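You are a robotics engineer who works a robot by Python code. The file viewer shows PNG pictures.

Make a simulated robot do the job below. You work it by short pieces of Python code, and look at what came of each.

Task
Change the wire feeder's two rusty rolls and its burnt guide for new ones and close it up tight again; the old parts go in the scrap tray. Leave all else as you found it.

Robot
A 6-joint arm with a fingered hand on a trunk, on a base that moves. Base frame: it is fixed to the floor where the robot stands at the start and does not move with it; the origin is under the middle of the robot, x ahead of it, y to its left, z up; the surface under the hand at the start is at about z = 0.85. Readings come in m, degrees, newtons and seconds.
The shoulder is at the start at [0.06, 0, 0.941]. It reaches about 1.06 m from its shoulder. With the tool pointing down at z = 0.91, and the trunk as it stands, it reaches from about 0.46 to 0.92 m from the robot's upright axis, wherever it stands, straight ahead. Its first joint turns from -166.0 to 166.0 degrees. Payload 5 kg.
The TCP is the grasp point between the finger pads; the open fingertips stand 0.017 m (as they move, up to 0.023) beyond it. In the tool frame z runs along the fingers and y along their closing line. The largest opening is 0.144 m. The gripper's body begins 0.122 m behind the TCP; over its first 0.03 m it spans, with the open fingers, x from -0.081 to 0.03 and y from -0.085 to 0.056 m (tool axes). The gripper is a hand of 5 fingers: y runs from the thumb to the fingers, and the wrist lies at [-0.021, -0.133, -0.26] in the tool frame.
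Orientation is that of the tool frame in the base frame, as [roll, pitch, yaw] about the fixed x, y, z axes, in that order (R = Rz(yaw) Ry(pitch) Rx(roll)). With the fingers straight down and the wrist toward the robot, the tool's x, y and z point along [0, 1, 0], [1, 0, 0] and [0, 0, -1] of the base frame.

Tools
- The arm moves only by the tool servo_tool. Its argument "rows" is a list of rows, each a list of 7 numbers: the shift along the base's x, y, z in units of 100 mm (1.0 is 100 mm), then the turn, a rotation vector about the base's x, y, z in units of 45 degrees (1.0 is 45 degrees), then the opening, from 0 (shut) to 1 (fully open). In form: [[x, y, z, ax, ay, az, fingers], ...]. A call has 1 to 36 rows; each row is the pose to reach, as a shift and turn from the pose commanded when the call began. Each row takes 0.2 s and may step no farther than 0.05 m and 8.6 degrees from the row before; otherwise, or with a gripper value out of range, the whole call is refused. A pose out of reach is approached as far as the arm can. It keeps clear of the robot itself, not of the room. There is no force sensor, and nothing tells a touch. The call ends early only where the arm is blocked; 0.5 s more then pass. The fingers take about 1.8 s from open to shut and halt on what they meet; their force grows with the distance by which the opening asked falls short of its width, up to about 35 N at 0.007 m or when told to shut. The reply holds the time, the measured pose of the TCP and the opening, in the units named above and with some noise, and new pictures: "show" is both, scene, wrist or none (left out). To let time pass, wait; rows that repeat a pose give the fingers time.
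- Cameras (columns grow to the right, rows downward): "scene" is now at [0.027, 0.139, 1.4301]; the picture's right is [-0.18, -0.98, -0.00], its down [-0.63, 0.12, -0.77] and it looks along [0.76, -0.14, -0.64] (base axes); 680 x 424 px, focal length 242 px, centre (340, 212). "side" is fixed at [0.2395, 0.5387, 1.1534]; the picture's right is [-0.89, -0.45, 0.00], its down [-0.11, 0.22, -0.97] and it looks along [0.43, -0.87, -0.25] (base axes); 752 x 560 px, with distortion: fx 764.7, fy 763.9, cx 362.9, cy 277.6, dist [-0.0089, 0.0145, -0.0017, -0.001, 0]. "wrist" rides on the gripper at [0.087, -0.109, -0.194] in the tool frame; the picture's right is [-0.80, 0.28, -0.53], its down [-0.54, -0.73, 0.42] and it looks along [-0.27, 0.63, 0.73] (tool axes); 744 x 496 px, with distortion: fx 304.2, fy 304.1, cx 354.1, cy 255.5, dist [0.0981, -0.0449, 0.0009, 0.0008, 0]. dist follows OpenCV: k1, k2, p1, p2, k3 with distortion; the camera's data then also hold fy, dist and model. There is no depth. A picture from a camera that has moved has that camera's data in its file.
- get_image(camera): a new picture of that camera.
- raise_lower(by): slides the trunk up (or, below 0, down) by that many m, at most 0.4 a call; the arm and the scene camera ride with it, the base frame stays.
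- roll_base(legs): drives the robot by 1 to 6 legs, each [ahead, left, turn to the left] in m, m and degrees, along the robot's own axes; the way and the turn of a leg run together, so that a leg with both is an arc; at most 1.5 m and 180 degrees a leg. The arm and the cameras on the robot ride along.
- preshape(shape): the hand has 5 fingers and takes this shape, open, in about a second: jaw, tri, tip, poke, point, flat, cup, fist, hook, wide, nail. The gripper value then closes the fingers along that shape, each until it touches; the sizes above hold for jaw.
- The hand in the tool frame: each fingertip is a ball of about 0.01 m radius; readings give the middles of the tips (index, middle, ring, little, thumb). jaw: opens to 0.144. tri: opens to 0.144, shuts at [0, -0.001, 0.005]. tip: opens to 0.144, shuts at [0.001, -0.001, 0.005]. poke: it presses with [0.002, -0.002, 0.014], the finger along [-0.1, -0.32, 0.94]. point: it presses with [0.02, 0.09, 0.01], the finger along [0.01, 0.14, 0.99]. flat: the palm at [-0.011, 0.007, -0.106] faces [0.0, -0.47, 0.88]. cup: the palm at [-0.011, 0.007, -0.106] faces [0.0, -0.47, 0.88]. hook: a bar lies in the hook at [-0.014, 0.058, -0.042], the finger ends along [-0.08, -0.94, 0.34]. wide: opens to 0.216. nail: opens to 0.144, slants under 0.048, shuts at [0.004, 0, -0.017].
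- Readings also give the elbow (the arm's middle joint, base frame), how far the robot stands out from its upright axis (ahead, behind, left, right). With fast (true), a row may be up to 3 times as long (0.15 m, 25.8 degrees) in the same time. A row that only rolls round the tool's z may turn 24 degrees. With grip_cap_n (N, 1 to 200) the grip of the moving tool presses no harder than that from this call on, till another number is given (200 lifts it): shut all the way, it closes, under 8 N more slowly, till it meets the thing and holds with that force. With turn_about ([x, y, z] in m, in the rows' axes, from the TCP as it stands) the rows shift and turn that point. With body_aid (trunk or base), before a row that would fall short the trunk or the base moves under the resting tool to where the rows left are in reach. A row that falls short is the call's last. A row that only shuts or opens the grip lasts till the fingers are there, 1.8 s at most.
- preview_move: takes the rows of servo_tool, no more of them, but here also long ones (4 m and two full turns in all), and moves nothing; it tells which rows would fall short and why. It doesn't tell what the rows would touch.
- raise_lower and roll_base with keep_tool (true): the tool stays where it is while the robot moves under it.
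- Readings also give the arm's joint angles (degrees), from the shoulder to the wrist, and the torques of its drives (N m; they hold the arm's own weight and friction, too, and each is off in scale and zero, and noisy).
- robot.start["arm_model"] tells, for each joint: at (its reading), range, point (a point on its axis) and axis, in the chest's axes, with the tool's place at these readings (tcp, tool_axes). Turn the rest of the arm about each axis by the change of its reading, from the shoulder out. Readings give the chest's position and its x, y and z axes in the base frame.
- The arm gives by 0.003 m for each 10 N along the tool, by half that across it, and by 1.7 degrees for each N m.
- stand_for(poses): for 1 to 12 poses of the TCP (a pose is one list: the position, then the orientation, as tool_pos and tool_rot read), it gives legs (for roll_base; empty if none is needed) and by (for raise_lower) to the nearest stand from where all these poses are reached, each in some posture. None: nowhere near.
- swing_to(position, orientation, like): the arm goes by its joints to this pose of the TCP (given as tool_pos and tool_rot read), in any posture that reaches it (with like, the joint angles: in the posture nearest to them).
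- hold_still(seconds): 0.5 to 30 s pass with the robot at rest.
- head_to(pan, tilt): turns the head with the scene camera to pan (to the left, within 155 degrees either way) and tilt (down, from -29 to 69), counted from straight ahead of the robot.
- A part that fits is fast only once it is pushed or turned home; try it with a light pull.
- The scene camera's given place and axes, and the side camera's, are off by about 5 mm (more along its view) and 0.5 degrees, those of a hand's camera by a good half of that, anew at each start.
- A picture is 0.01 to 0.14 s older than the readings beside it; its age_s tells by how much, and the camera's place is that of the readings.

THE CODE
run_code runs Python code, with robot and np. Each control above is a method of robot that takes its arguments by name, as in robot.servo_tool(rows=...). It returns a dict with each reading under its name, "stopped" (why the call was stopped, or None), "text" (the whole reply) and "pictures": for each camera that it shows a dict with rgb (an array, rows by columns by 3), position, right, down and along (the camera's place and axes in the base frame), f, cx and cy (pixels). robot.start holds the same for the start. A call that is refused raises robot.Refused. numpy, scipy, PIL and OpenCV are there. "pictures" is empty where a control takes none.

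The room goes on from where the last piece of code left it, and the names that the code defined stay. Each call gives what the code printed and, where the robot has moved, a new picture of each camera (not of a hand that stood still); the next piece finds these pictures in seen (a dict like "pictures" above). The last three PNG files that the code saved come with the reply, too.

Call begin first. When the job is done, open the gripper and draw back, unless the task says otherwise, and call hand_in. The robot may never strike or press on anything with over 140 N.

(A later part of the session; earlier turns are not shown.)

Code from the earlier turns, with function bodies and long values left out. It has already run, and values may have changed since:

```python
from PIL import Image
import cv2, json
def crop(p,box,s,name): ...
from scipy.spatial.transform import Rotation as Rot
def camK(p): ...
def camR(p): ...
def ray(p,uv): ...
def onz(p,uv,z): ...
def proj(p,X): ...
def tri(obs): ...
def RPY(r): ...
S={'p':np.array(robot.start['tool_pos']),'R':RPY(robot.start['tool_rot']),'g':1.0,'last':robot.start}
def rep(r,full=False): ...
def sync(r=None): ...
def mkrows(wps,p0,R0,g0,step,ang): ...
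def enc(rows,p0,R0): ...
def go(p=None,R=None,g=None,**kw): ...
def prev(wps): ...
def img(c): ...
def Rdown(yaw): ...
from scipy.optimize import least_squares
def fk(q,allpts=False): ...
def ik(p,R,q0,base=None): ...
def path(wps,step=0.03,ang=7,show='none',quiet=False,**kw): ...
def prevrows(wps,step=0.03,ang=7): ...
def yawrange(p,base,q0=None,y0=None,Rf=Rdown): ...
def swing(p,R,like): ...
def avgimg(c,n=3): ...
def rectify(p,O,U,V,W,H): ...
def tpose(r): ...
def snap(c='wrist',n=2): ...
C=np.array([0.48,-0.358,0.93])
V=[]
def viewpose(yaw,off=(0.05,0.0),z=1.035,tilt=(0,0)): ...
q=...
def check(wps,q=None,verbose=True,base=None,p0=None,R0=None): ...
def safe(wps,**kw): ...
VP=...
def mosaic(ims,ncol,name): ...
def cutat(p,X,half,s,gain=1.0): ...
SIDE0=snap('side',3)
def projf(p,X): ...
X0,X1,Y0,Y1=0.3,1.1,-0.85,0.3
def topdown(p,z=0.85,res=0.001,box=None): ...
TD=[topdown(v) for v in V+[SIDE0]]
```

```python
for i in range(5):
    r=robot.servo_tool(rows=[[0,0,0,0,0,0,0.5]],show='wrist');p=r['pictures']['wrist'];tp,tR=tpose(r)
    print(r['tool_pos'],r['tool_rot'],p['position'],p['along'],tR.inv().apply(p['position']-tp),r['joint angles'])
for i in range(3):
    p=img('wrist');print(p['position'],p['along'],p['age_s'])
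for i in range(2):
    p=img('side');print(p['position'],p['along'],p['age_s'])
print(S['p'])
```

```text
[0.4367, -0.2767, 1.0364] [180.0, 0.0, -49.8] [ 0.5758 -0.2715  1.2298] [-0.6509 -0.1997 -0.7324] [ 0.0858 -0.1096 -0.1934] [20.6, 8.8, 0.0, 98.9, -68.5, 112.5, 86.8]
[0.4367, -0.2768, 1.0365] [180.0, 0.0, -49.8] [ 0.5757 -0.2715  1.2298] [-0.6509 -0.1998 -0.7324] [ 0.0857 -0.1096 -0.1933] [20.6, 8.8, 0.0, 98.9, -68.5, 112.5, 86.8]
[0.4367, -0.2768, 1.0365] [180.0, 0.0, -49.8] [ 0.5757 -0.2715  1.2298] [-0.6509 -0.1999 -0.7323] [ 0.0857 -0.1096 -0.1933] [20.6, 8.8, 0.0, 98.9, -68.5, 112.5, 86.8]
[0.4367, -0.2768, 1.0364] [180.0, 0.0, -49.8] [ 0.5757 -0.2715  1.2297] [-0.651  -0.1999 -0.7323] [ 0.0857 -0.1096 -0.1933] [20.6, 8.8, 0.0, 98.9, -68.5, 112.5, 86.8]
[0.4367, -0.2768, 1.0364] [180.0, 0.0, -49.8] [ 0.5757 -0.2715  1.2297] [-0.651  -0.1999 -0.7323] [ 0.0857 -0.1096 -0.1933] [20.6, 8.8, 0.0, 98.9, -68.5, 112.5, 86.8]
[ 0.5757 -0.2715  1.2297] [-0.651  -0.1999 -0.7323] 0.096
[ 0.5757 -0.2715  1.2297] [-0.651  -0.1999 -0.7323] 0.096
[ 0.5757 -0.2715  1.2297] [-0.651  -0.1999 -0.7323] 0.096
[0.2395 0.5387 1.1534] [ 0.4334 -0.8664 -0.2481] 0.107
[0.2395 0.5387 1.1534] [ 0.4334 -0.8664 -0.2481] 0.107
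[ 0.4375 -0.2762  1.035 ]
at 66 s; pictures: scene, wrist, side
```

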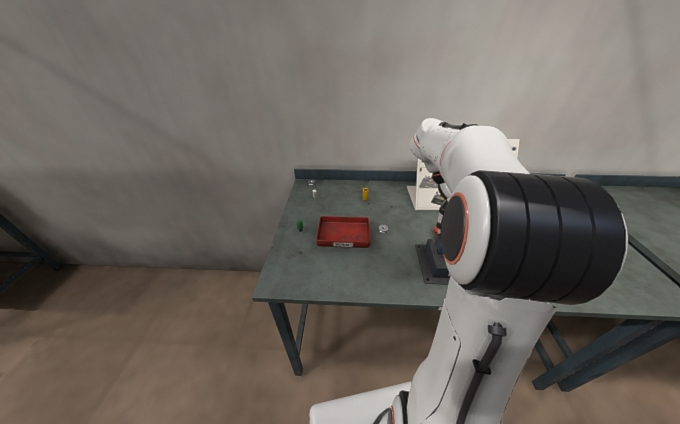

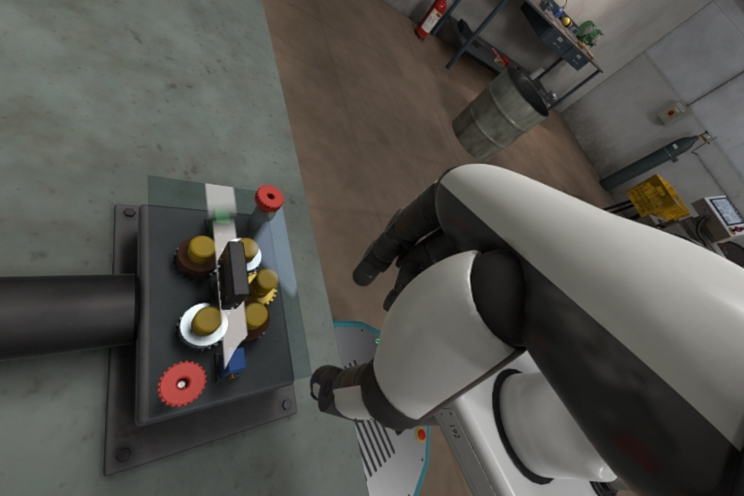

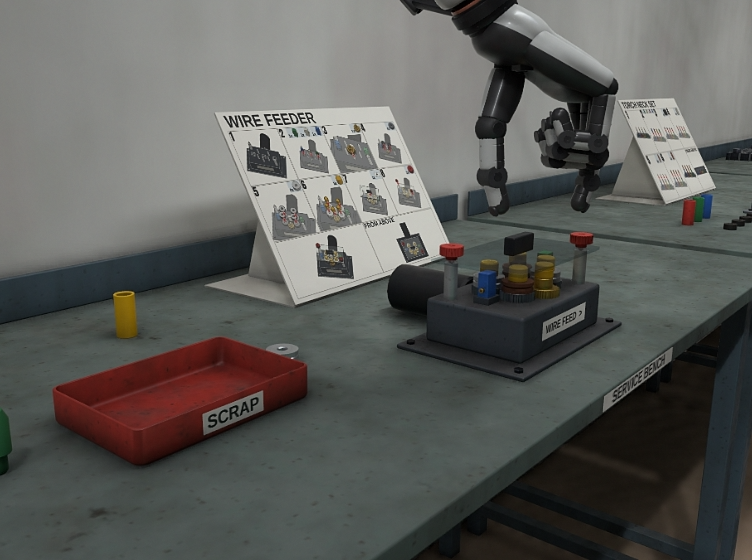

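```python
vx=snap();V.append(vx)
for v in V[-2:]: print(v['position'],v['along'],v['tp'],v['tR'].as_euler('xyz',degrees=True))
from scipy import ndimage as ndi
def benchmask(t):
    f=cv2.GaussianBlur(t.astype('f4'),(0,0),2.0);r,g,b=f[...,0],f[...,1],f[...,2]
    m=(g>r*1.015)&(g<r*1.2)&(g>b*1.01)&(g>62)&(g<150)
    m=ndi.binary_closing(m,iterations=2)
    return ndi.binary_erosion(m,iterations=4)
def hp(t):
    g=t.astype('f4').mean(2);m=benchmask(t).astype('f4')
    lo=cv2.GaussianBlur(g*m,(0,0),10)/np.maximum(cv2.GaussianBlur(m,(0,0),10),1e-3)
    return cv2.GaussianBlur((g/np.maximum(lo,1)-1)*m,(0,0),1.2),m
def footprint_mask(p):
    # hide everything that the feeder (with its clear cover) covers
    pts=np.array([[x,y,z] for x,y in((0.59,-0.23),(0.55,-0.47),(0.39,-0.45),(0.43,-0.22)) for z in(0.85,0.97)])
    o=p['position'];q=o+(pts-o)*((0.85-o[2])/(pts[:,2]-o[2]))[:,None]
    h=cv2.convexHull(np.c_[(Y1-q[:,1])*1000,(X1-q[:,0])*1000].astype(np.int32))
    m=np.ones(TD[0].shape[:2],np.uint8);cv2.fillConvexPoly(m,h,0);return m
ALL=V+[SIDE0];TD=[topdown(v) for v in ALL];HP=[hp(t) for t in TD];HP=[(h,m*footprint_mask(p)) for (h,m),p in zip(HP,ALL)]
def matchpair(A,B,hw=22,sr=20,stp=20,thr=0.72):
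    out=[];(a,ma),(b,mb)=A,B
    for i in range(hw+sr,a.shape[0]-hw-sr,stp):
        for j in range(hw+sr,a.shape[1]-hw-sr,stp):
            if ma[i-hw:i+hw+1,j-hw:j+hw+1].mean()<.98 or mb[i-hw:i+hw+1,j-hw:j+hw+1].mean()<.9:continue
            c=cv2.matchTemplate(b[i-hw-sr:i+hw+sr+1,j-hw-sr:j+hw+sr+1],a[i-hw:i+hw+1,j-hw:j+hw+1],cv2.TM_CCOEFF_NORMED)
            y,x=np.unravel_index(c.argmax(),c.shape)
            if c[y,x]<thr or min(y,x)==0 or max(y,x)==2*sr:continue
            dy=(c[y-1,x]-c[y+1,x])/2/(c[y-1,x]-2*c[y,x]+c[y+1,x]);dx=(c[y,x-1]-c[y,x+1])/2/(c[y,x-1]-2*c[y,x]+c[y,x+1])
            out.append((i,j,i+y+dy-sr,j+x+dx-sr))
    return np.array(out).reshape(-1,4)
def td2w(i,j,z=0.85): return np.c_[X1-i*.001,Y1-j*.001,np.full(len(i),z)]
MATCH=[]
for a in range(len(ALL)):
    for b in range(a+1,len(ALL)):
        m=matchpair(HP[a],HP[b])
        if len(m)>2:
            MATCH.append((a,b,projf(ALL[a],td2w(m[:,0],m[:,1])),projf(ALL[b],td2w(m[:,2],m[:,3]))))
            print(a,b,len(m),np.median(m[:,2:]-m[:,:2],0).round(1),end=' | ')
```

```text
[ 0.5782 -0.2724  1.2294] [-0.6519 -0.2002 -0.7314] [ 0.4373 -0.2744  1.0345] [180.    0.  -49.8]
[ 0.5757 -0.2715  1.2297] [-0.651  -0.1999 -0.7323] [ 0.4367 -0.2768  1.0364] [180.    0.  -49.8]
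0 1 129 [ 0.4 -3.3] | 0 2 34 [ 2.3 -5.3] | 0 3 140 [-1.7 -0.4] | 0 4 41 [-1.1  3.9] | 0 5 38 [2.7 7.2] | 0 6 27 [2.2 6.6] | 0 7 27 [3.8 4.2] | 0 8 89 [ 14.8 -11.8] | 1 2 160 [ 1.7 -3. ] | 1 3 124 [-2.1  2.7] | 1 4 40 [-1.8  6.7] | 1 5 19 [1.2 8.2] | 1 8 142 [13.8 -5.6] | 2 3 38 [-3.6  4.5] | 2 4 6 [-2.5  6.1] | 2 5 3 [0.4 6.1] | 2 8 113 [5.3 0.5] | 3 4 46 [-0.7  3.3] | 3 5 43 [2.5 2.8] | 3 6 19 [1.3 3.5] | 3 7 19 [3.  1.1] | 3 8 72 [ 15.9 -11.5] | 4 5 116 [ 4.  -0.8] | 4 6 22 [ 3.2 -1.2] | 4 7 22 [ 4.9 -3.4] | 4 8 22 [ 15.1 -16.6] | 5 6 121 [-0.5 -1.1] | 5 7 120 [ 1.1 -3.4] | 6 7 130 [ 1.7 -2.3] |
at 67 s; pictures: scene, wrist, side
```

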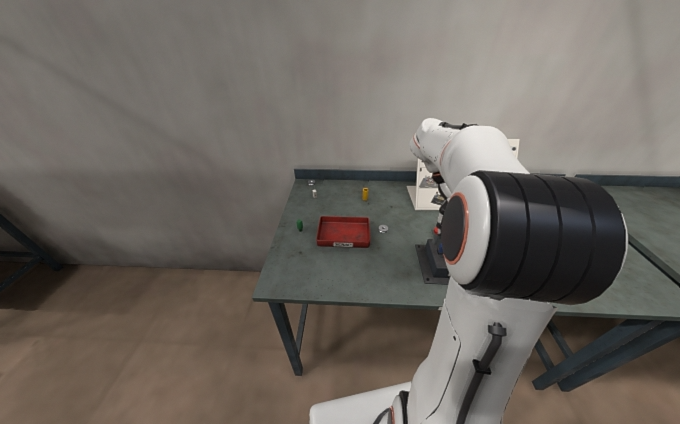

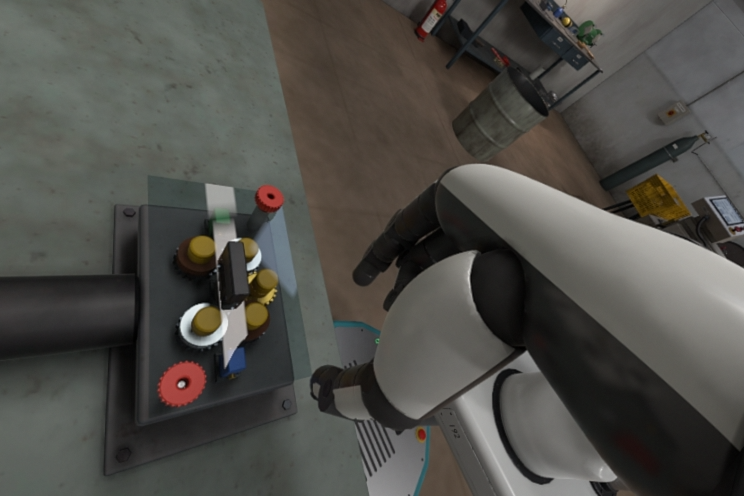

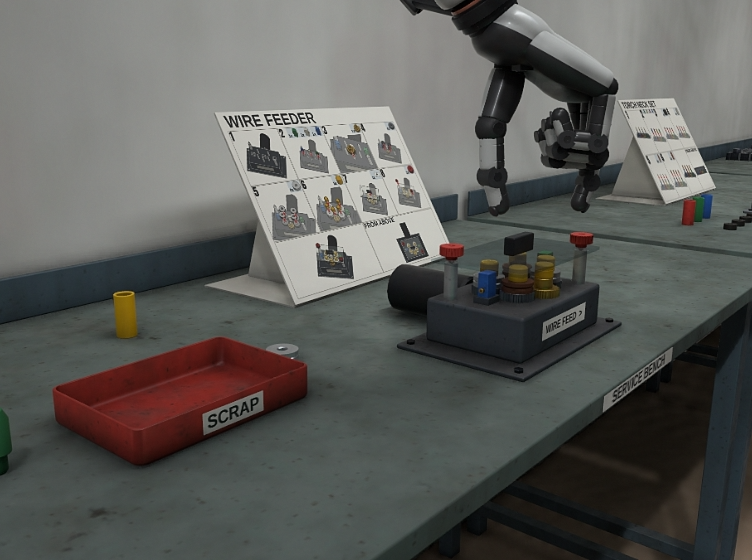

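```python
def withpose(p,pos,R):
    q=dict(p);q['position']=np.array(pos);q['right'],q['down'],q['along']=R[:,0],R[:,1],R[:,2];return q
def rays(p,uv):
    K,d=camK(p);n=cv2.undistortPointsIter(np.array(uv,float).reshape(-1,1,2),K,d,None,None,(3,40,1e-9))[:,0]
    return np.c_[n,np.ones(len(n))]
def redness(p):
    f=p['rgb'].astype('f4');return f[...,0]-0.5*(f[...,1]+f[...,2])
# nut top outline via support function
def nutcontour(p,X):
    u,v=projf(p,X)[0]
    if not(25<u<p['rgb'].shape[1]-25 and 25<v<p['rgb'].shape[0]-25):return None
    h=45;s=4;u0,v0=int(u)-h,int(v)-h
    f=np.array(Image.fromarray(p['rgb']).crop((u0,v0,u0+2*h,v0+2*h)).resize((2*h*s,)*2,Image.BICUBIC)).astype('f4')
    red=(f[...,0]-f[...,1])/(f[...,0]+f[...,1]+20)
    m=(red>0.2)&(f[...,0]-f[...,1]>35)
    m=ndi.binary_opening(m,iterations=3);l,n=ndi.label(m)
    if n==0:return None
    cm=np.array(ndi.center_of_mass(m,l,range(1,n+1)));k=np.argmin(np.linalg.norm(cm-h*s,axis=1))+1
    y,x=np.nonzero(l==k);pts=np.c_[(x+.5)/s-.5+u0,(y+.5)/s-.5+v0]
    return cv2.convexHull(pts.astype('f4'))[:,0]
TH=np.linspace(0,2*np.pi,24,endpoint=False);DIRS=np.c_[np.cos(TH),np.sin(TH)]
TC=np.linspace(0,2*np.pi,60,endpoint=False);CIRC=np.c_[np.cos(TC),np.sin(TC),0*TC]
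NUT0=[np.array([0.54,-0.2877,0.967]),np.array([0.4195,-0.4287,0.967])]
NOBS=[]
for a,p in enumerate(ALL):
    for k in(0,1):
        c=nutcontour(p,NUT0[k])
        if c is not None:NOBS.append((a,k,(c@DIRS.T).max(0)))
MR=[(a,b,rays(ALL[a],ua),rays(ALL[b],ub)) for a,b,ua,ub in MATCH]
HE0p=np.array([0.087,-0.109,-0.194]);HE0R=Rot.from_rotvec([[-35.0,45.83,142.27]],degrees=True)[0]
def poses(x,mode):
    out=[]
    for a,p in enumerate(ALL):
        if p['cam']=='side':
            out.append((p['position']+x[6:9],Rot.from_rotvec(x[9:12]).as_matrix()@camR(p)));continue
        if mode=='cam':
            R=camR(p);out.append((p['position']+R@x[0:3],R@Rot.from_rotvec(x[3:6]).as_matrix()))
        else:
            tp,tR=p['tp'],p['tR']
            if mode=='free':
                d=x[20+6*a:26+6*a];tp=tp+d[:3];tR=Rot.from_rotvec(d[3:])*tR
            out.append((tp+tR.apply(HE0p+x[0:3]),(tR*HE0R*Rot.from_rotvec(x[3:6])).as_matrix()))
    return out
def res(x,mode,split=False):
    PS=poses(x,mode);z=x[12];r1=[];r2=[]
    for a,b,na,nb in MR:
        pts=[]
        for (o,R),n in((PS[a],na),(PS[b],nb)):
            v=n@R.T;pts.append(o+v*((z-o[2])/v[:,2])[:,None])
        w=0.4 if ALL[b]['cam']=='side' else 1
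        r1.append(w*(pts[0]-pts[1])[:,:2].ravel()*1000/0.7)
    for a,k,h in NOBS:
        p=withpose(ALL[a],*PS[a]);c=np.r_[x[13+2*k:15+2*k],x[17]]
        pts=np.r_[c+CIRC*x[18],c+CIRC*x[18]-[0,0,x[19]]]
        r2.append(((projf(p,pts)@DIRS.T).max(0)-h)/0.4)
    pr=[x[0:3]/.004,x[3:6]/.007,x[6:9]/.008,x[9:12]/.01]
    if mode=='free':pr.append((x[20:].reshape(-1,6)/[3e-4,3e-4,3e-4,1e-3,1e-3,1e-3]).ravel()*3)
    if split:return np.concatenate(r1),np.concatenate(r2)
    return np.concatenate(r1+r2+pr)
SOL={}
for mode in('cam','tool','free'):
    x0=np.r_[np.zeros(12),0.85,NUT0[0][:2],NUT0[1][:2],0.971,0.014,0.01,np.zeros(6*len(V) if mode=='free' else 0)]
    s=least_squares(res,x0,args=(mode,),loss='soft_l1',x_scale=1e-3,max_nfev=25);SOL[mode]=s.x
    r1,r2=res(s.x,mode,True);print(mode,'bench mm',np.median(np.abs(r1))*.7,'nut px',np.median(np.abs(r2))*.4);print(s.x[:20])
print(SOL['free'][20:].reshape(-1,6)*[1e3,1e3,1e3,57.3,57.3,57.3])
```

```text
cam bench mm 0.7672442961054183 nut px 0.6870880366419563
[ 0.1211 -0.094  -0.1647 -0.0055 -0.0032  0.0008  0.0031  0.0002  0.2246 -0.0052 -0.0011 -0.0006  1.0751  0.54   -0.2872  0.419  -0.4271  1.1983  0.0139
  0.008 ]
tool bench mm 0.7232674460594947 nut px 0.6872515971206941
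[-0.0004 -0.0008  0.0189 -0.0071  0.0014  0.0029  0.0056  0.0021 -0.0163 -0.0025 -0.0004 -0.0038  0.831   0.5403 -0.2871  0.4179 -0.4272  0.9538  0.0139
  0.0083]
free bench mm 0.11329462190031725 nut px 0.22128061481113548
[-0.0014 -0.0003  0.0012 -0.001  -0.0032 -0.0052 -0.0041 -0.0039  0.0012 -0.0029 -0.0012  0.0078  0.8501  0.5393 -0.2871  0.4191 -0.4278  0.9726  0.0139
  0.0079]
[[ 0.0099  0.1362 -0.3993  0.0172  0.0238  0.0014]
 [ 1.3036 -0.7512  0.0818 -0.0267 -0.0128 -0.1312]
 [-0.5327  0.0871  0.1825 -0.0005  0.1905 -0.0113]
 [-0.0478 -0.0099 -0.025   0.0283 -0.0307  0.0532]
 [ 0.0688 -1.1451  0.0703 -0.0525  0.027  -0.1437]
 [-0.9939  0.3877 -0.2328  0.0186 -0.0304  0.0036]
 [ 0.043  -0.8783  0.5175 -0.0406  0.0179  0.0178]
 [ 0.0382  0.0865 -0.2701  0.0247  0.0206  0.0159]]
at 67 s; pictures: none, as the robot has not moved
```

```python
x=SOL['free'];PS=poses(x,'free')
for a,v in enumerate(V):
    d=x[20+6*a:26+6*a];true=v['tp']+d[:3];tR=Rot.from_rotvec(d[3:])*v['tR']
    cp,cR=VP[min(a,6)]
    print(a,'true-cmd',((true-cp)*1e3).round(1),(tR*cR.inv()).as_rotvec(degrees=True).round(2),'read-cmd',((v['tp']-cp)*1e3).round(1),(v['tR']*cR.inv()).as_rotvec(degrees=True).round(2),'given-true(camframe)',(PS[a][1].T@(v['position']-PS[a][0])*1e3).round(1),Rot.from_matrix(PS[a][1].T@camR(v)).as_rotvec(degrees=True).round(2))
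```

```text
0 true-cmd [-0.5 -1.5  0.2] [-0.06  0.14  0.  ] read-cmd [-0.5 -1.6  0.6] [-0.08  0.12 -0.  ] given-true(camframe) [-0.3 -1.9 -0.2] [-0.06  0.16  0.34]
1 true-cmd [-0.6 -1.   0.1] [-0.2   0.13 -0.13] read-cmd [-1.9 -0.3  0. ] [-0.18  0.14 -0.  ] given-true(camframe) [-0.6 -1.8 -0.5] [0.07 0.17 0.22]
2 true-cmd [-0.7 -0.7 -0.5] [-0.08  0.25  0.09] read-cmd [-0.2 -0.7 -0.7] [-0.08  0.06  0.1 ] given-true(camframe) [-0.4 -2.3 -1.3] [0.14 0.12 0.23]
3 true-cmd [ 0.   0.6 -0.2] [-0.19 -0.09  0.25] read-cmd [ 0.1  0.6 -0.2] [-0.22 -0.06  0.2 ] given-true(camframe) [ 1.4 -0.4 -2. ] [0.1  0.22 0.38]
4 true-cmd [-1.  -0.2  1. ] [-0.09  0.25  0.06] read-cmd [-1.1  0.9  1. ] [-0.03  0.22  0.2 ] given-true(camframe) [ 0.6 -1.7 -0.5] [0.15 0.24 0.32]
5 true-cmd [-1.4  0.2  0.9] [-0.05  0.18  0.2 ] read-cmd [-0.4 -0.2  1.2] [-0.06  0.21  0.2 ] given-true(camframe) [ 0.5 -1.4 -1.2] [0.06 0.25 0.24]
6 true-cmd [-0.2  0.9  0. ] [-0.04  0.02  0.22] read-cmd [-0.2  1.8 -0.5] [ 0.  -0.   0.2] given-true(camframe) [-1.8 -2.4 -2.1] [0.07 0.26 0.12]
7 true-cmd [-0.7 -0.5  1.1] [0.02 0.02 0.22] read-cmd [-0.8 -0.6  1.4] [ 0.  -0.   0.2] given-true(camframe) [ 0.3 -0.2 -0.7] [0.07 0.19 0.24]
at 67 s; pictures: none, as the robot has not moved
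```

```python
x=SOL['free']
HEp=HE0p+x[0:3];HER=HE0R*Rot.from_rotvec(x[3:6])
CV=[withpose(p,*ps) for p,ps in zip(ALL,PS)];SIDEPOSE=PS[-1]
NUT=[np.r_[x[13:15],x[17]],np.r_[x[15:17],x[17]]];FC=(NUT[0]+NUT[1])/2
def fixcam(p):
    if p['cam']=='side':return withpose(p,*SIDEPOSE)
    if p['cam']=='wrist':return withpose(p,p['tp']+p['tR'].apply(HEp),(p['tR']*HER).as_matrix())
    return p
def plan(p,z,c,half,res,yaw=0,gain=1.3,grid=0.01):
    n=int(2*half/res);t=(np.arange(n)-(n-1)/2)*res;A,B=np.meshgrid(t,-t)
    eu=np.array([np.sin(np.radians(yaw)),-np.cos(np.radians(yaw)),0]);ev=np.array([np.cos(np.radians(yaw)),np.sin(np.radians(yaw)),0])
    X=np.array([c[0],c[1],z])+A.reshape(-1,1)*eu+B.reshape(-1,1)*ev
    uv=projf(p,X).astype('f4');im=cv2.remap(p['rgb'],uv[:,0].reshape(n,n),uv[:,1].reshape(n,n),cv2.INTER_CUBIC)
    im=np.clip(im*gain,0,255).astype(np.uint8)
    if grid:
        for a in np.arange(-int(half/grid),int(half/grid)+1)*grid:
            for b in np.arange(-int(half/grid),int(half/grid)+1)*grid:
                cv2.circle(im,(int(round(a/res+(n-1)/2)),int(round(b/res+(n-1)/2))),1 if (a or b) else 3,(0,255,255),-1)
    return im
S0=CV[-1]
def sidepx(x,y):return (370+(x+.5)/5-.5,210+(y+.5)/5-.5)
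def mpx(k,x,y):
    u,v=proj(V[k],C)[0];return (int(round(u))-130+((x%520)+.5)/2-.5,int(round(v))-130+((y%520)+.5)/2-.5)
def T(side,*L):
    return tri(([(S0,sidepx(*side))] if side else [])+[(CV[k],mpx(k,a,b)) for k,a,b in L])
print('capFL',T((741,283),(0,166,237),(1,713,187),(2,1275,166),(4,195,814),(5,784,851)))
print('capBL',T((597,259),(0,226,174),(3,1773,156),(4,178,729),(5,700,796)))
print('capFR',T((881,236),(0,308,320),(1,768,323),(2,1241,303),(3,1868,350),(4,352,793),(5,869,739)))
print('capBR',T(None,(1,856,296),(2,1340,316),(3,1947,248),(5,799,691),(6,1251,699)))
print('capF',T((872,269),(0,218,309),(1,702,268),(2,1221,223),(4,287,835),(5,857,807)))
print('blue',T((585,311),(0,119,158),(1,728,114),(3,1614,143),(4,77,783),(5,683,895)))
print('green',T((875,212),(0,393,325),(1,840,381),(3,1994,339),(4,405,747),(5,873,670)))
print('handle',T((745,127),(0,287,215),(1,808,214),(3,1828,225),(4,290,733),(5,806,745)))
mosaic([plan(CV[k],0.9,FC,0.125,0.0003,-11) for k in(0,3,4,5)],2,'a.png')
```

```text
capFL (array([ 0.4675, -0.3198,  0.9481]), [0.0013, 0.001, 0.0004, 0.001, 0.0009, 0.0012])
capBL (array([ 0.5057, -0.3287,  0.9485]), [0.0007, 0.0011, 0.0007, 0.0007, 0.0009])
capFR (array([ 0.4515, -0.385 ,  0.9483]), [0.0008, 0.0008, 0.0008, 0.001, 0.0002, 0.0007, 0.0006])
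capBR (array([ 0.491 , -0.3952,  0.9449]), [0.0001, 0.0007, 0.0006, 0.0007, 0.001])
capF (array([ 0.4447, -0.3495,  0.9478]), [0.001, 0.0006, 0.0006, 0.0004, 0.0003, 0.0009])
blue (array([ 0.495 , -0.2895,  0.9463]), [0.0012, 0.0011, 0.0014, 0.001, 0.0012, 0.002])
green (array([ 0.4626, -0.424 ,  0.9466]), [0.0003, 0.001, 0.0014, 0.0007, 0.0012, 0.0009])
handle (array([ 0.4801, -0.3567,  0.9783]), [0.0007, 0.001, 0.0006, 0.0004, 0.0011, 0.003])
at 67 s; pictures: a.png
```

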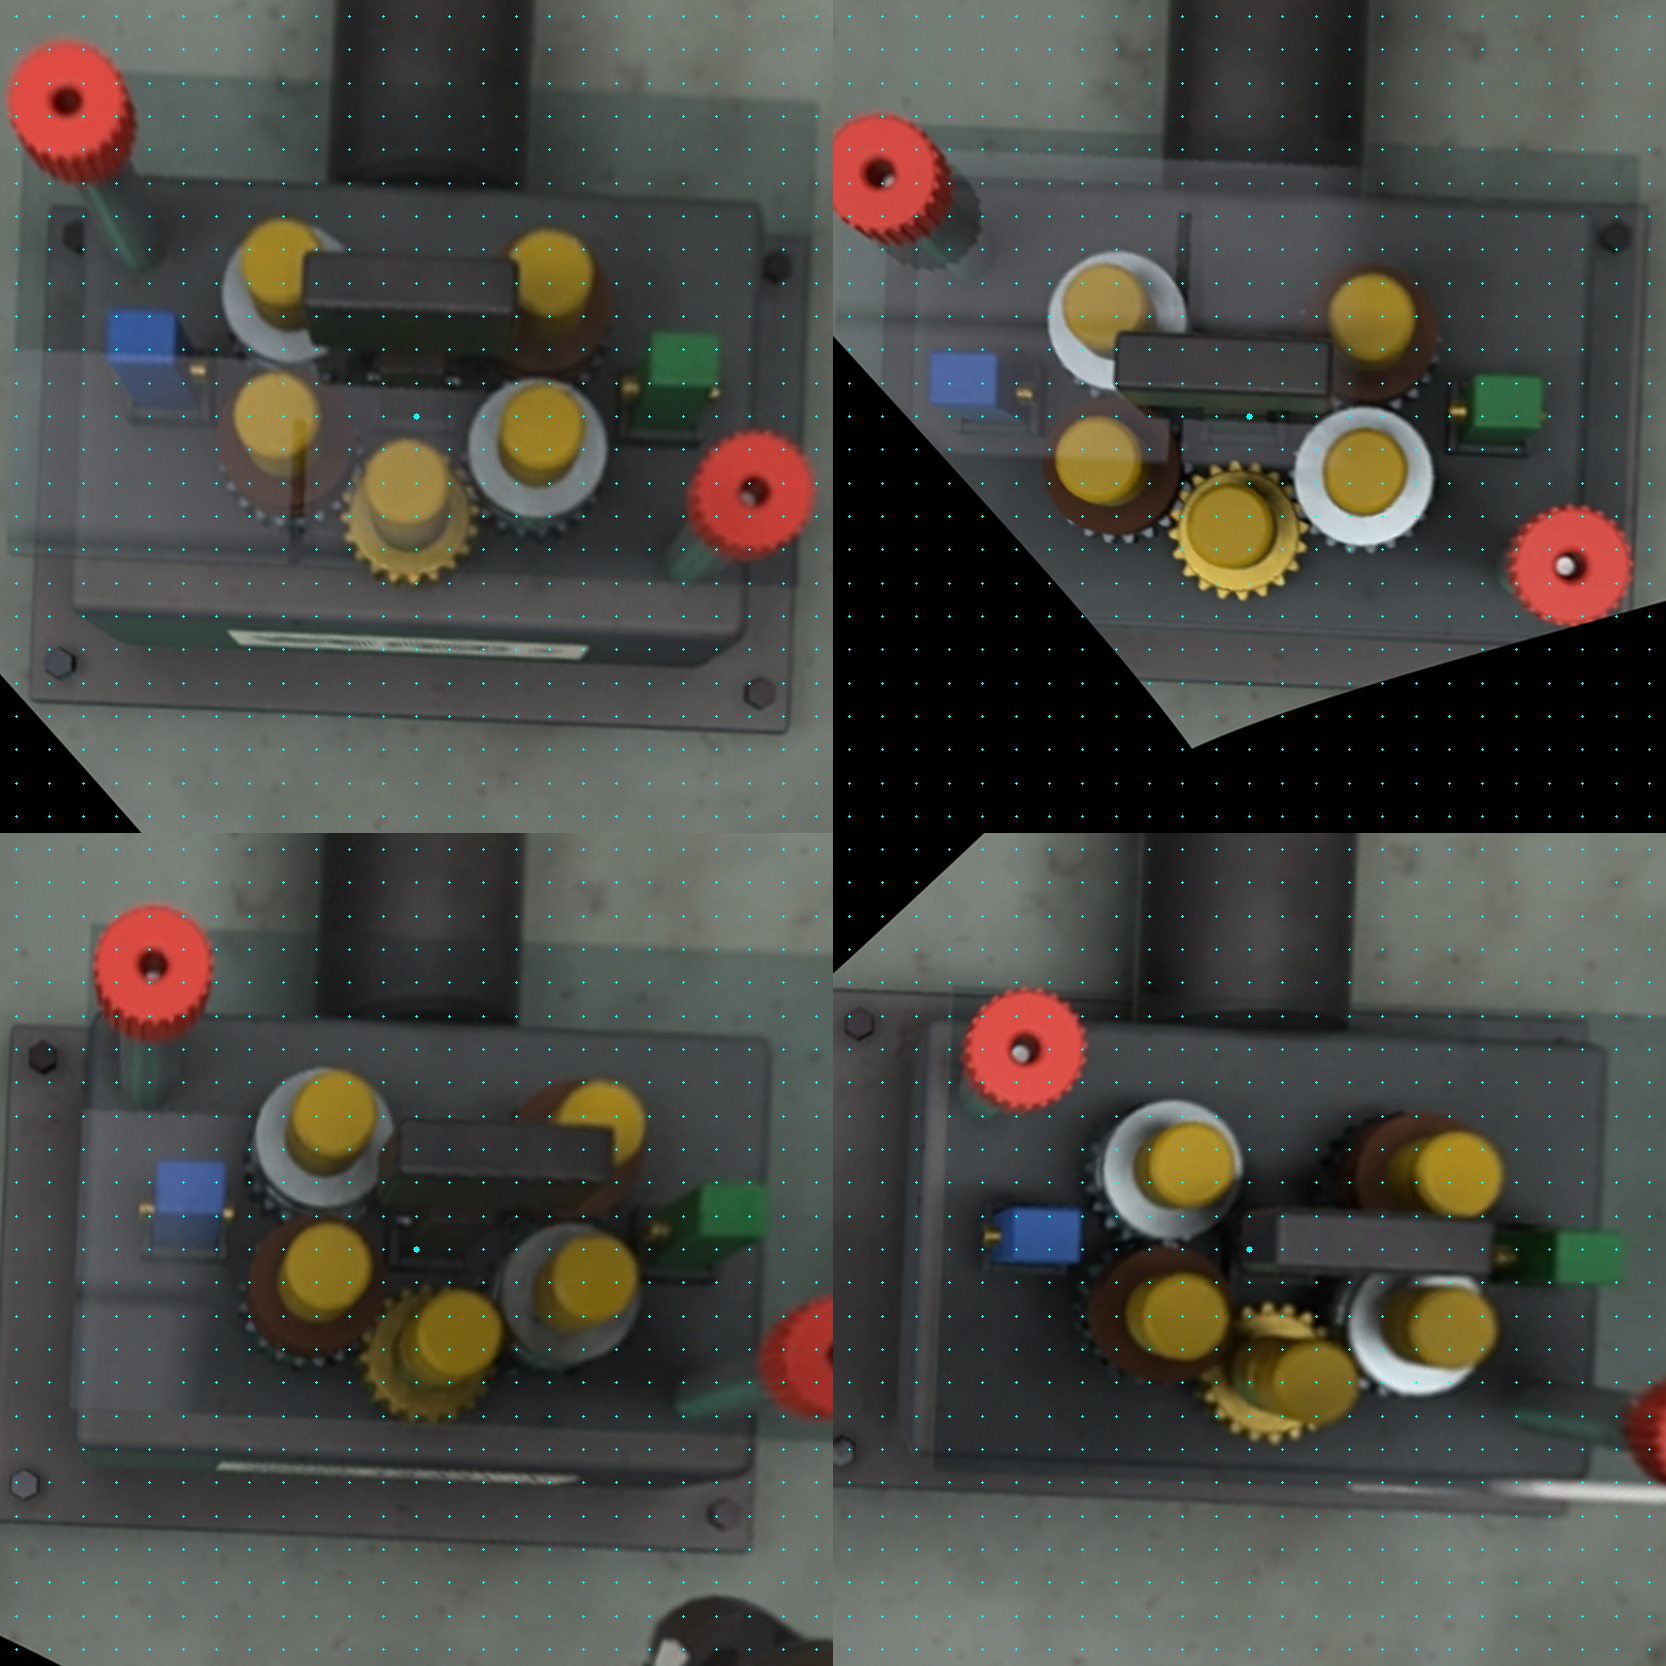

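```python
FY=-13.4
EU=np.array([np.sin(np.radians(FY)),-np.cos(np.radians(FY)),0]);EV=np.array([np.cos(np.radians(FY)),np.sin(np.radians(FY)),0])
def F(u,v,z): return np.array([FC[0],FC[1],z])+u*EU+v*EV
def toF(X): d=np.array(X)-FC;return np.array([d@EU,d@EV,X[2]])
def elev(p,c,hw=0.03,z0=0.89,z1=0.99,res=0.00015,gain=1.5,lines=True):
    d=np.array([c[0],c[1],0])-np.r_[p['position'][:2],0];d/=np.linalg.norm(d);e=np.array([d[1],-d[0],0])
    a=np.arange(-hw,hw,res);z=np.arange(z1,z0,-res);A,Z=np.meshgrid(a,z)
    X=np.array([c[0],c[1],0])+A.reshape(-1,1)*e+Z.reshape(-1,1)*[0,0,1]
    uv=projf(p,X).astype('f4');im=cv2.remap(p['rgb'],uv[:,0].reshape(A.shape),uv[:,1].reshape(A.shape),cv2.INTER_CUBIC)
    im=np.clip(im*gain,0,255).astype(np.uint8)
    if lines:
        for zz in np.arange(np.ceil(z0*200)/200,z1,0.005):
            y=int(round((z1-zz)/res));big=abs(zz*100-round(zz*100))<1e-6
            for aa in np.arange(-int(hw/.005),int(hw/.005)+1)*.005: cv2.circle(im,(int(round((aa+hw)/res)),y),2 if abs(aa)<1e-6 else 1,(0,255,255) if big else (0,160,160),-1)
            if big: cv2.putText(im,'%d'%round(zz*1000),(1,y+4),0,0.4,(255,255,0),1)
    return im
for n,X in dict(nutL=NUT[0],nutR=NUT[1],FL=(0.4675,-0.3198,0),BL=(0.5057,-0.3287,0),FR=(0.4515,-0.385,0),BR=(0.491,-0.3952,0),D=(0.4447,-0.3495,0),blue=(0.495,-0.2895,0),green=(0.4626,-0.424,0)).items():print(n,toF(X))
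mosaic([elev(S0,c) for c in(NUT[0],F(-.0335,-.0195,0),F(-.069,0,0),NUT[1])],4,'a.png')
```

```text
nutL [-0.0824  0.0422  0.9726]
nutR [ 0.0824 -0.0422  0.9726]
FL [-0.0339 -0.0201  0.    ]
BL [-0.0341  0.0191  0.    ]
FR [ 0.0332 -0.0206  0.    ]
BR [0.034  0.0202 0.    ]
D [ 0.0002 -0.0354  0.    ]
blue [-0.0698 -0.0004  0.    ]
green [ 0.0686 -0.0007  0.    ]
at 67 s; pictures: a.png
```

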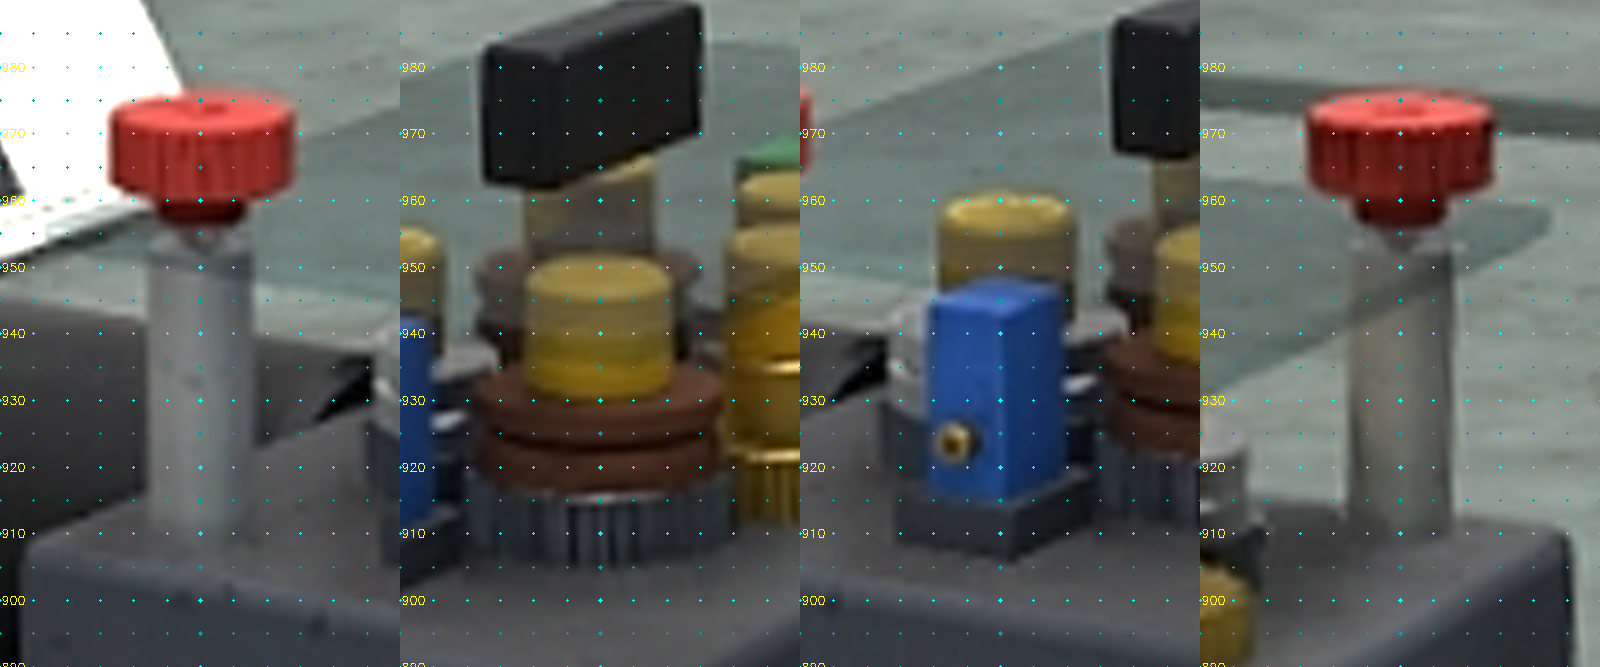

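```python
def settle(n=3):
    r=robot.servo_tool(rows=[[0,0,0,0,0,0,float(S['g'])]]*n);S['last']=r;return r
def snap(c='wrist',n=1):
    r=settle(2);L=[img(c) for i in range(n)]
    p=dict(L[-1]);p['rgb']=np.mean([l['rgb'] for l in L],0).round().astype(np.uint8)
    p['tp'],p['tR']=tpose(r);p['tips']=np.array(r['fingertips']);p['cam']=c;p['cp']=S['p'].copy();p['cR']=S['R'];p['w']=r['grip_width']
    p['given']=(p['position'].copy(),camR(p))
    return fixcam(p)
def both(n=1):
    w=snap('wrist',n);L=[img('side') for i in range(n)];s=dict(L[-1]);s['rgb']=np.mean([l['rgb'] for l in L],0).round().astype(np.uint8)
    for k in('tp','tR','tips','cp','cR','w'):s[k]=w[k]
    s['cam']='side';return w,fixcam(s)
def zoom(p,X,hw,size=600,gain=1.3,curves=(),tips=False):
    X=np.array(X);d=np.linalg.norm(X-p['position']);c=projf(p,X)[0];h=hw*p['f']/d;s=size/(2*h)
    M=np.array([[s,0,size/2-s*c[0]],[0,s,size/2-s*c[1]]])
    im=np.clip(cv2.warpAffine(p['rgb'],M,(size,size),flags=cv2.INTER_CUBIC)*gain,0,255).astype(np.uint8)
    curves=list(curves)
    if tips:
        for t in p['tips']:
            c3=p['tp']+p['tR'].apply(t);v=c3-p['position'];v/=np.linalg.norm(v);a=np.cross(v,[0,0,1]);a/=np.linalg.norm(a);b=np.cross(v,a)
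            curves.append(c3+0.01*(CIRC[::2,:1]*a+CIRC[::2,1:2]*b))
    for cu in curves:
        for u,v in projf(p,cu)@M[:,:2].T+M[:,2]:
            if abs(u)<5000:cv2.circle(im,(int(round(u)),int(round(v))),1,(0,255,255),-1)
    return im
safe([((0.48,-0.29,1.05),Rdown(-100),None),(NUT[0]+[0,0,0.05],Rdown(-30),None)])
robot.preshape(shape='tri');S['g']=1;go(g=0.3)
go(NUT[0]+[0,0,0.03])
w,s=both(2);print(w['tips'])
nc=[NUT[0]+CIRC*0.014,NUT[0]+CIRC*0.014-[0,0,0.011]]
mosaic([zoom(w,w['tp']-[0,0,.015],0.06,800,1.6,nc,True),zoom(s,w['tp']-[0,0,.015],0.06,800,1.6,nc,True)],2,'a.png')
```

```text
t=70.2 pos=[0.5385, -0.2881, 1.0228] rot=[-179.8, 0.1, 60.4] w=0.0708 stop=None J=[34.2, -1.6, 0.0, 112.7, -4.7, 37.3, -17.5]
t=73.5 pos=[0.5383, -0.2878, 1.0226] rot=[-180.0, 0.0, 60.2] w=0.0399 stop=None J=[34.3, -1.7, 0.0, 112.9, -4.4, 37.1, -17.4]
t=74.1 pos=[0.5388, -0.287, 1.0015] rot=[-179.9, 0.0, 60.2] w=0.0414 stop=None J=[34.3, -0.6, 0.0, 114.6, -3.0, 33.9, -17.2]
[[ 0.0119  0.032   0.0051]
 [-0.0123  0.0316  0.0054]
 [-0.0346 -0.0097 -0.0778]
 [-0.0523 -0.011  -0.0881]
 [ 0.0005 -0.0318  0.004 ]]
at 75 s; pictures: scene, wrist, side, a.png
```

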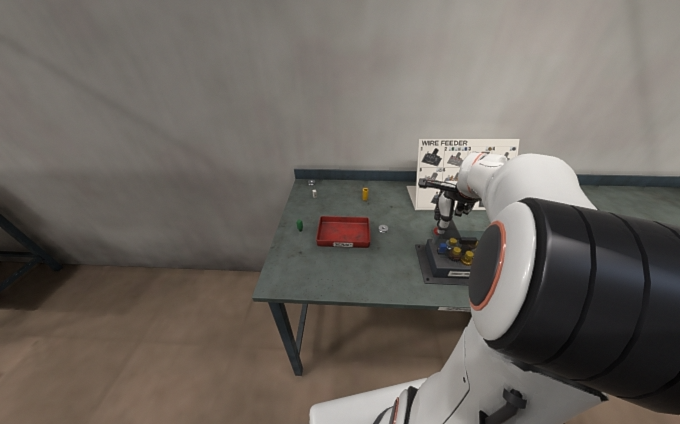

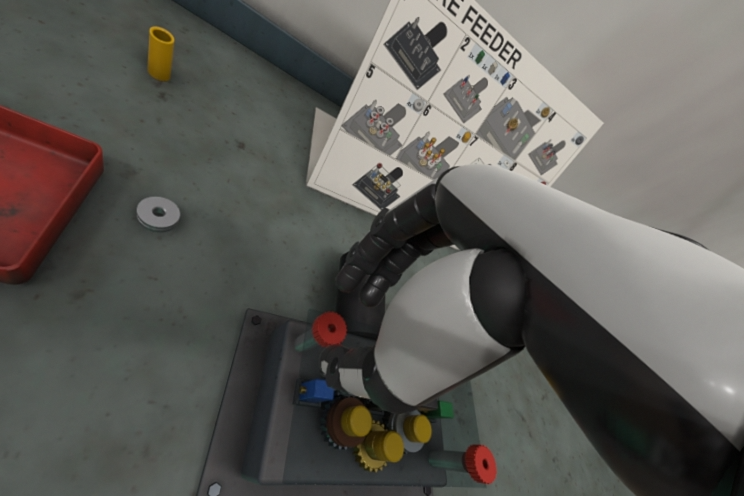

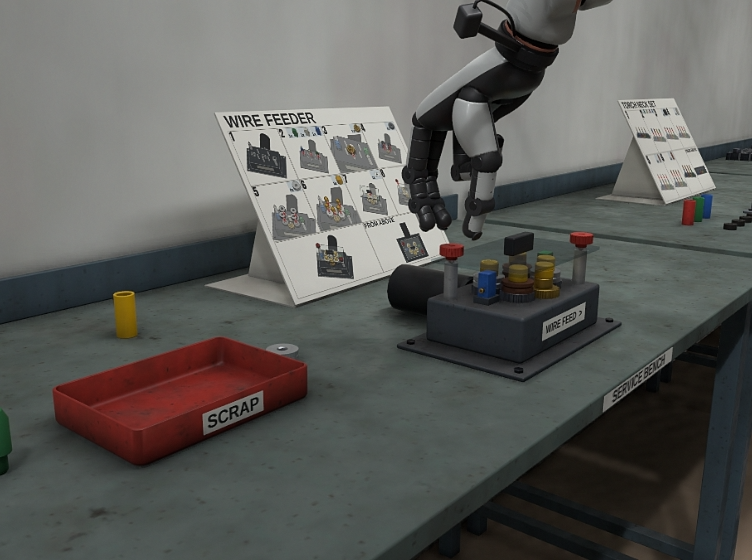

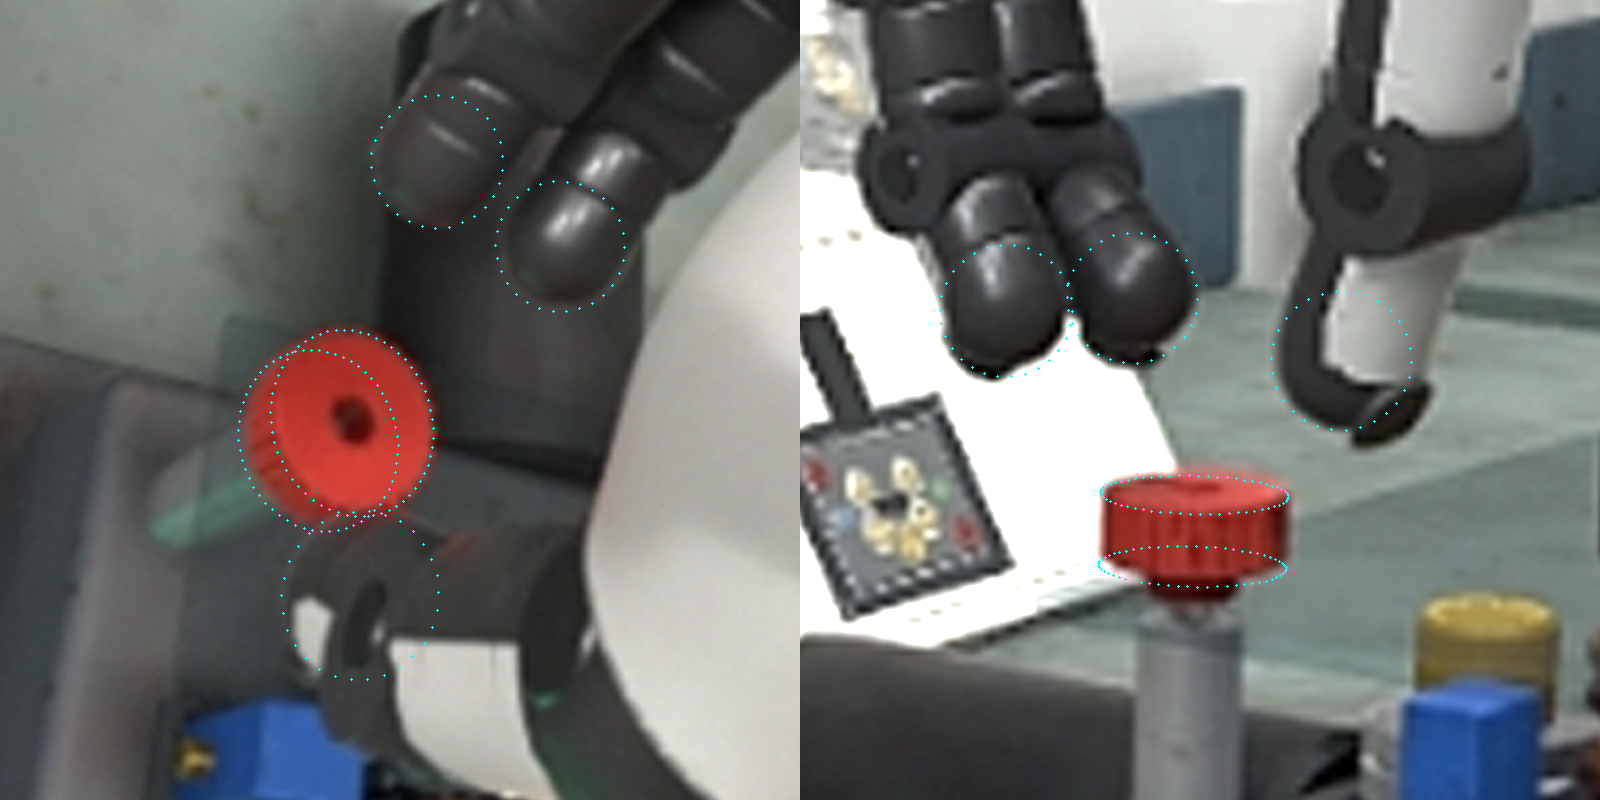

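```python
def at(c,z,yaw,off=(0,0)):
    R=Rdown(yaw);o=R.apply([off[0],off[1],0]);return np.array([c[0]-o[0],c[1]-o[1],z]),R
def turn(c,z0,z1,y0,y1,off=(0,0),da=6,**kw):
    n=int(np.ceil(abs(y1-y0)/da));return path([(*at(c,z0+(z1-z0)*i/n,y0+(y1-y0)*i/n,off),None) for i in range(1,n+1)],**kw)
def grip(cap,g=0.0):
    r=go(g=g,quiet=True,grip_cap_n=cap);r=settle(3);print('grip w',r['grip_width'],'tips',r['fingertips'][0],r['fingertips'][1],r['fingertips'][4]);return r
def show2(w,s,X,hw=0.045,curves=(),name='a.png',size=700,gain=1.5,tips=False):
    mosaic([zoom(w,X,hw,size,gain,curves,tips),zoom(s,X,hw,size,gain,curves,tips)],2,name)
NOFF=(0,0.0007)
turn(NUT[0],1.0,1.0,-30,-70,NOFF)
go(*at(NUT[0],0.975,-70,NOFF),step=0.008);settle()
r=grip(25);print(r['text'])
w0,s0=both()
turn(NUT[0],0.975,0.9755,-70,20,NOFF)
w1,s1=both();rep(S['last'],True)
mosaic([zoom(p,NUT[0],0.035,600,1.5) for p in(w0,s0,w1,s1)],2,'a.png')
```

```text
t=76.4 pos=[0.5406, -0.2871, 1.001] rot=[180.0, -0.4, 20.0] w=0.0414 stop=None J=[22.4, 2.2, 0.0, 111.8, -52.1, 53.1, 56.0]
t=77.5 pos=[0.5388, -0.286, 0.9758] rot=[-179.7, 0.0, 20.1] w=0.0414 stop=None J=[22.3, 4.0, 0.0, 113.5, -53.3, 50.5, 59.4]
grip w 0.0207 tips [0.0116, 0.0193, 0.0052] [-0.013, 0.0184, 0.0054] [0.0008, -0.02, 0.0027]
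clock: 80.4
tool_pos: [0.5386, -0.2859, 0.9756]
tool_rot: [-179.7, 0.1, 20.1]
grip_width: 0.0207
shape: tri
fingertips: [[0.0116, 0.0193, 0.0052], [-0.013, 0.0184, 0.0054], [-0.0348, -0.009, -0.09], [-0.0521, -0.0085, -0.0983], [0.0008, -0.02, 0.0027]]
joint angles: [22.3, 3.9, 0.0, 113.5, -53.4, 50.4, 59.5]
joint torques: [-0.9, -22.73, -0.04, -15.86, -1.7, -1.14, 0.21]
elbow: [0.1188, -0.0239, 1.3899]
joints allow a turn about the tool's z of: [190.0, -30.0]
trunk travel left (down, up): [-0.45, 0.14]
robot x, y, heading: [0.0004, 0.0007, -0.1]
stands out: [0.596, 0.319, 0.319, 0.365]
chest position: [-0.0008, -0.0003, 1.0404]
chest axes: [[1.0, 0.0, -0.0007], [0.0, 1.0, 0.0002], [0.0007, -0.0002, 1.0]]
head pan, tilt: [-10.5, 39.5]
t=84.5 pos=[0.5375, -0.2886, 0.9756] rot=[179.8, 0.0, 110.2] w=0.0184 stop=None J=[44.6, 12.8, 0.0, 102.7, 24.6, 64.2, -104.3]
t=85.0 pos=[0.5376, -0.2887, 0.9757] rot=[179.8, -0.1, 110.1] w=0.0185 stop=None J=[44.7, 12.9, 0.0, 102.6, 24.6, 64.2, -104.2]
 tips=[[0.0116, 0.0193, 0.0052], [-0.0125, 0.0169, 0.005], [-0.0359, -0.0054, -0.0929], [-0.0533, -0.0078, -0.1001], [0.0002, -0.0188, 0.0042]]
 tq=[-2.75, -26.15, 0.0, -14.3, 3.12, 1.69, 0.41] base=[0.0004, 0.0007, -0.1] chest=[0.0008, -0.0018, 1.0408]
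at 85 s; pictures: scene, wrist, side, a.png
```

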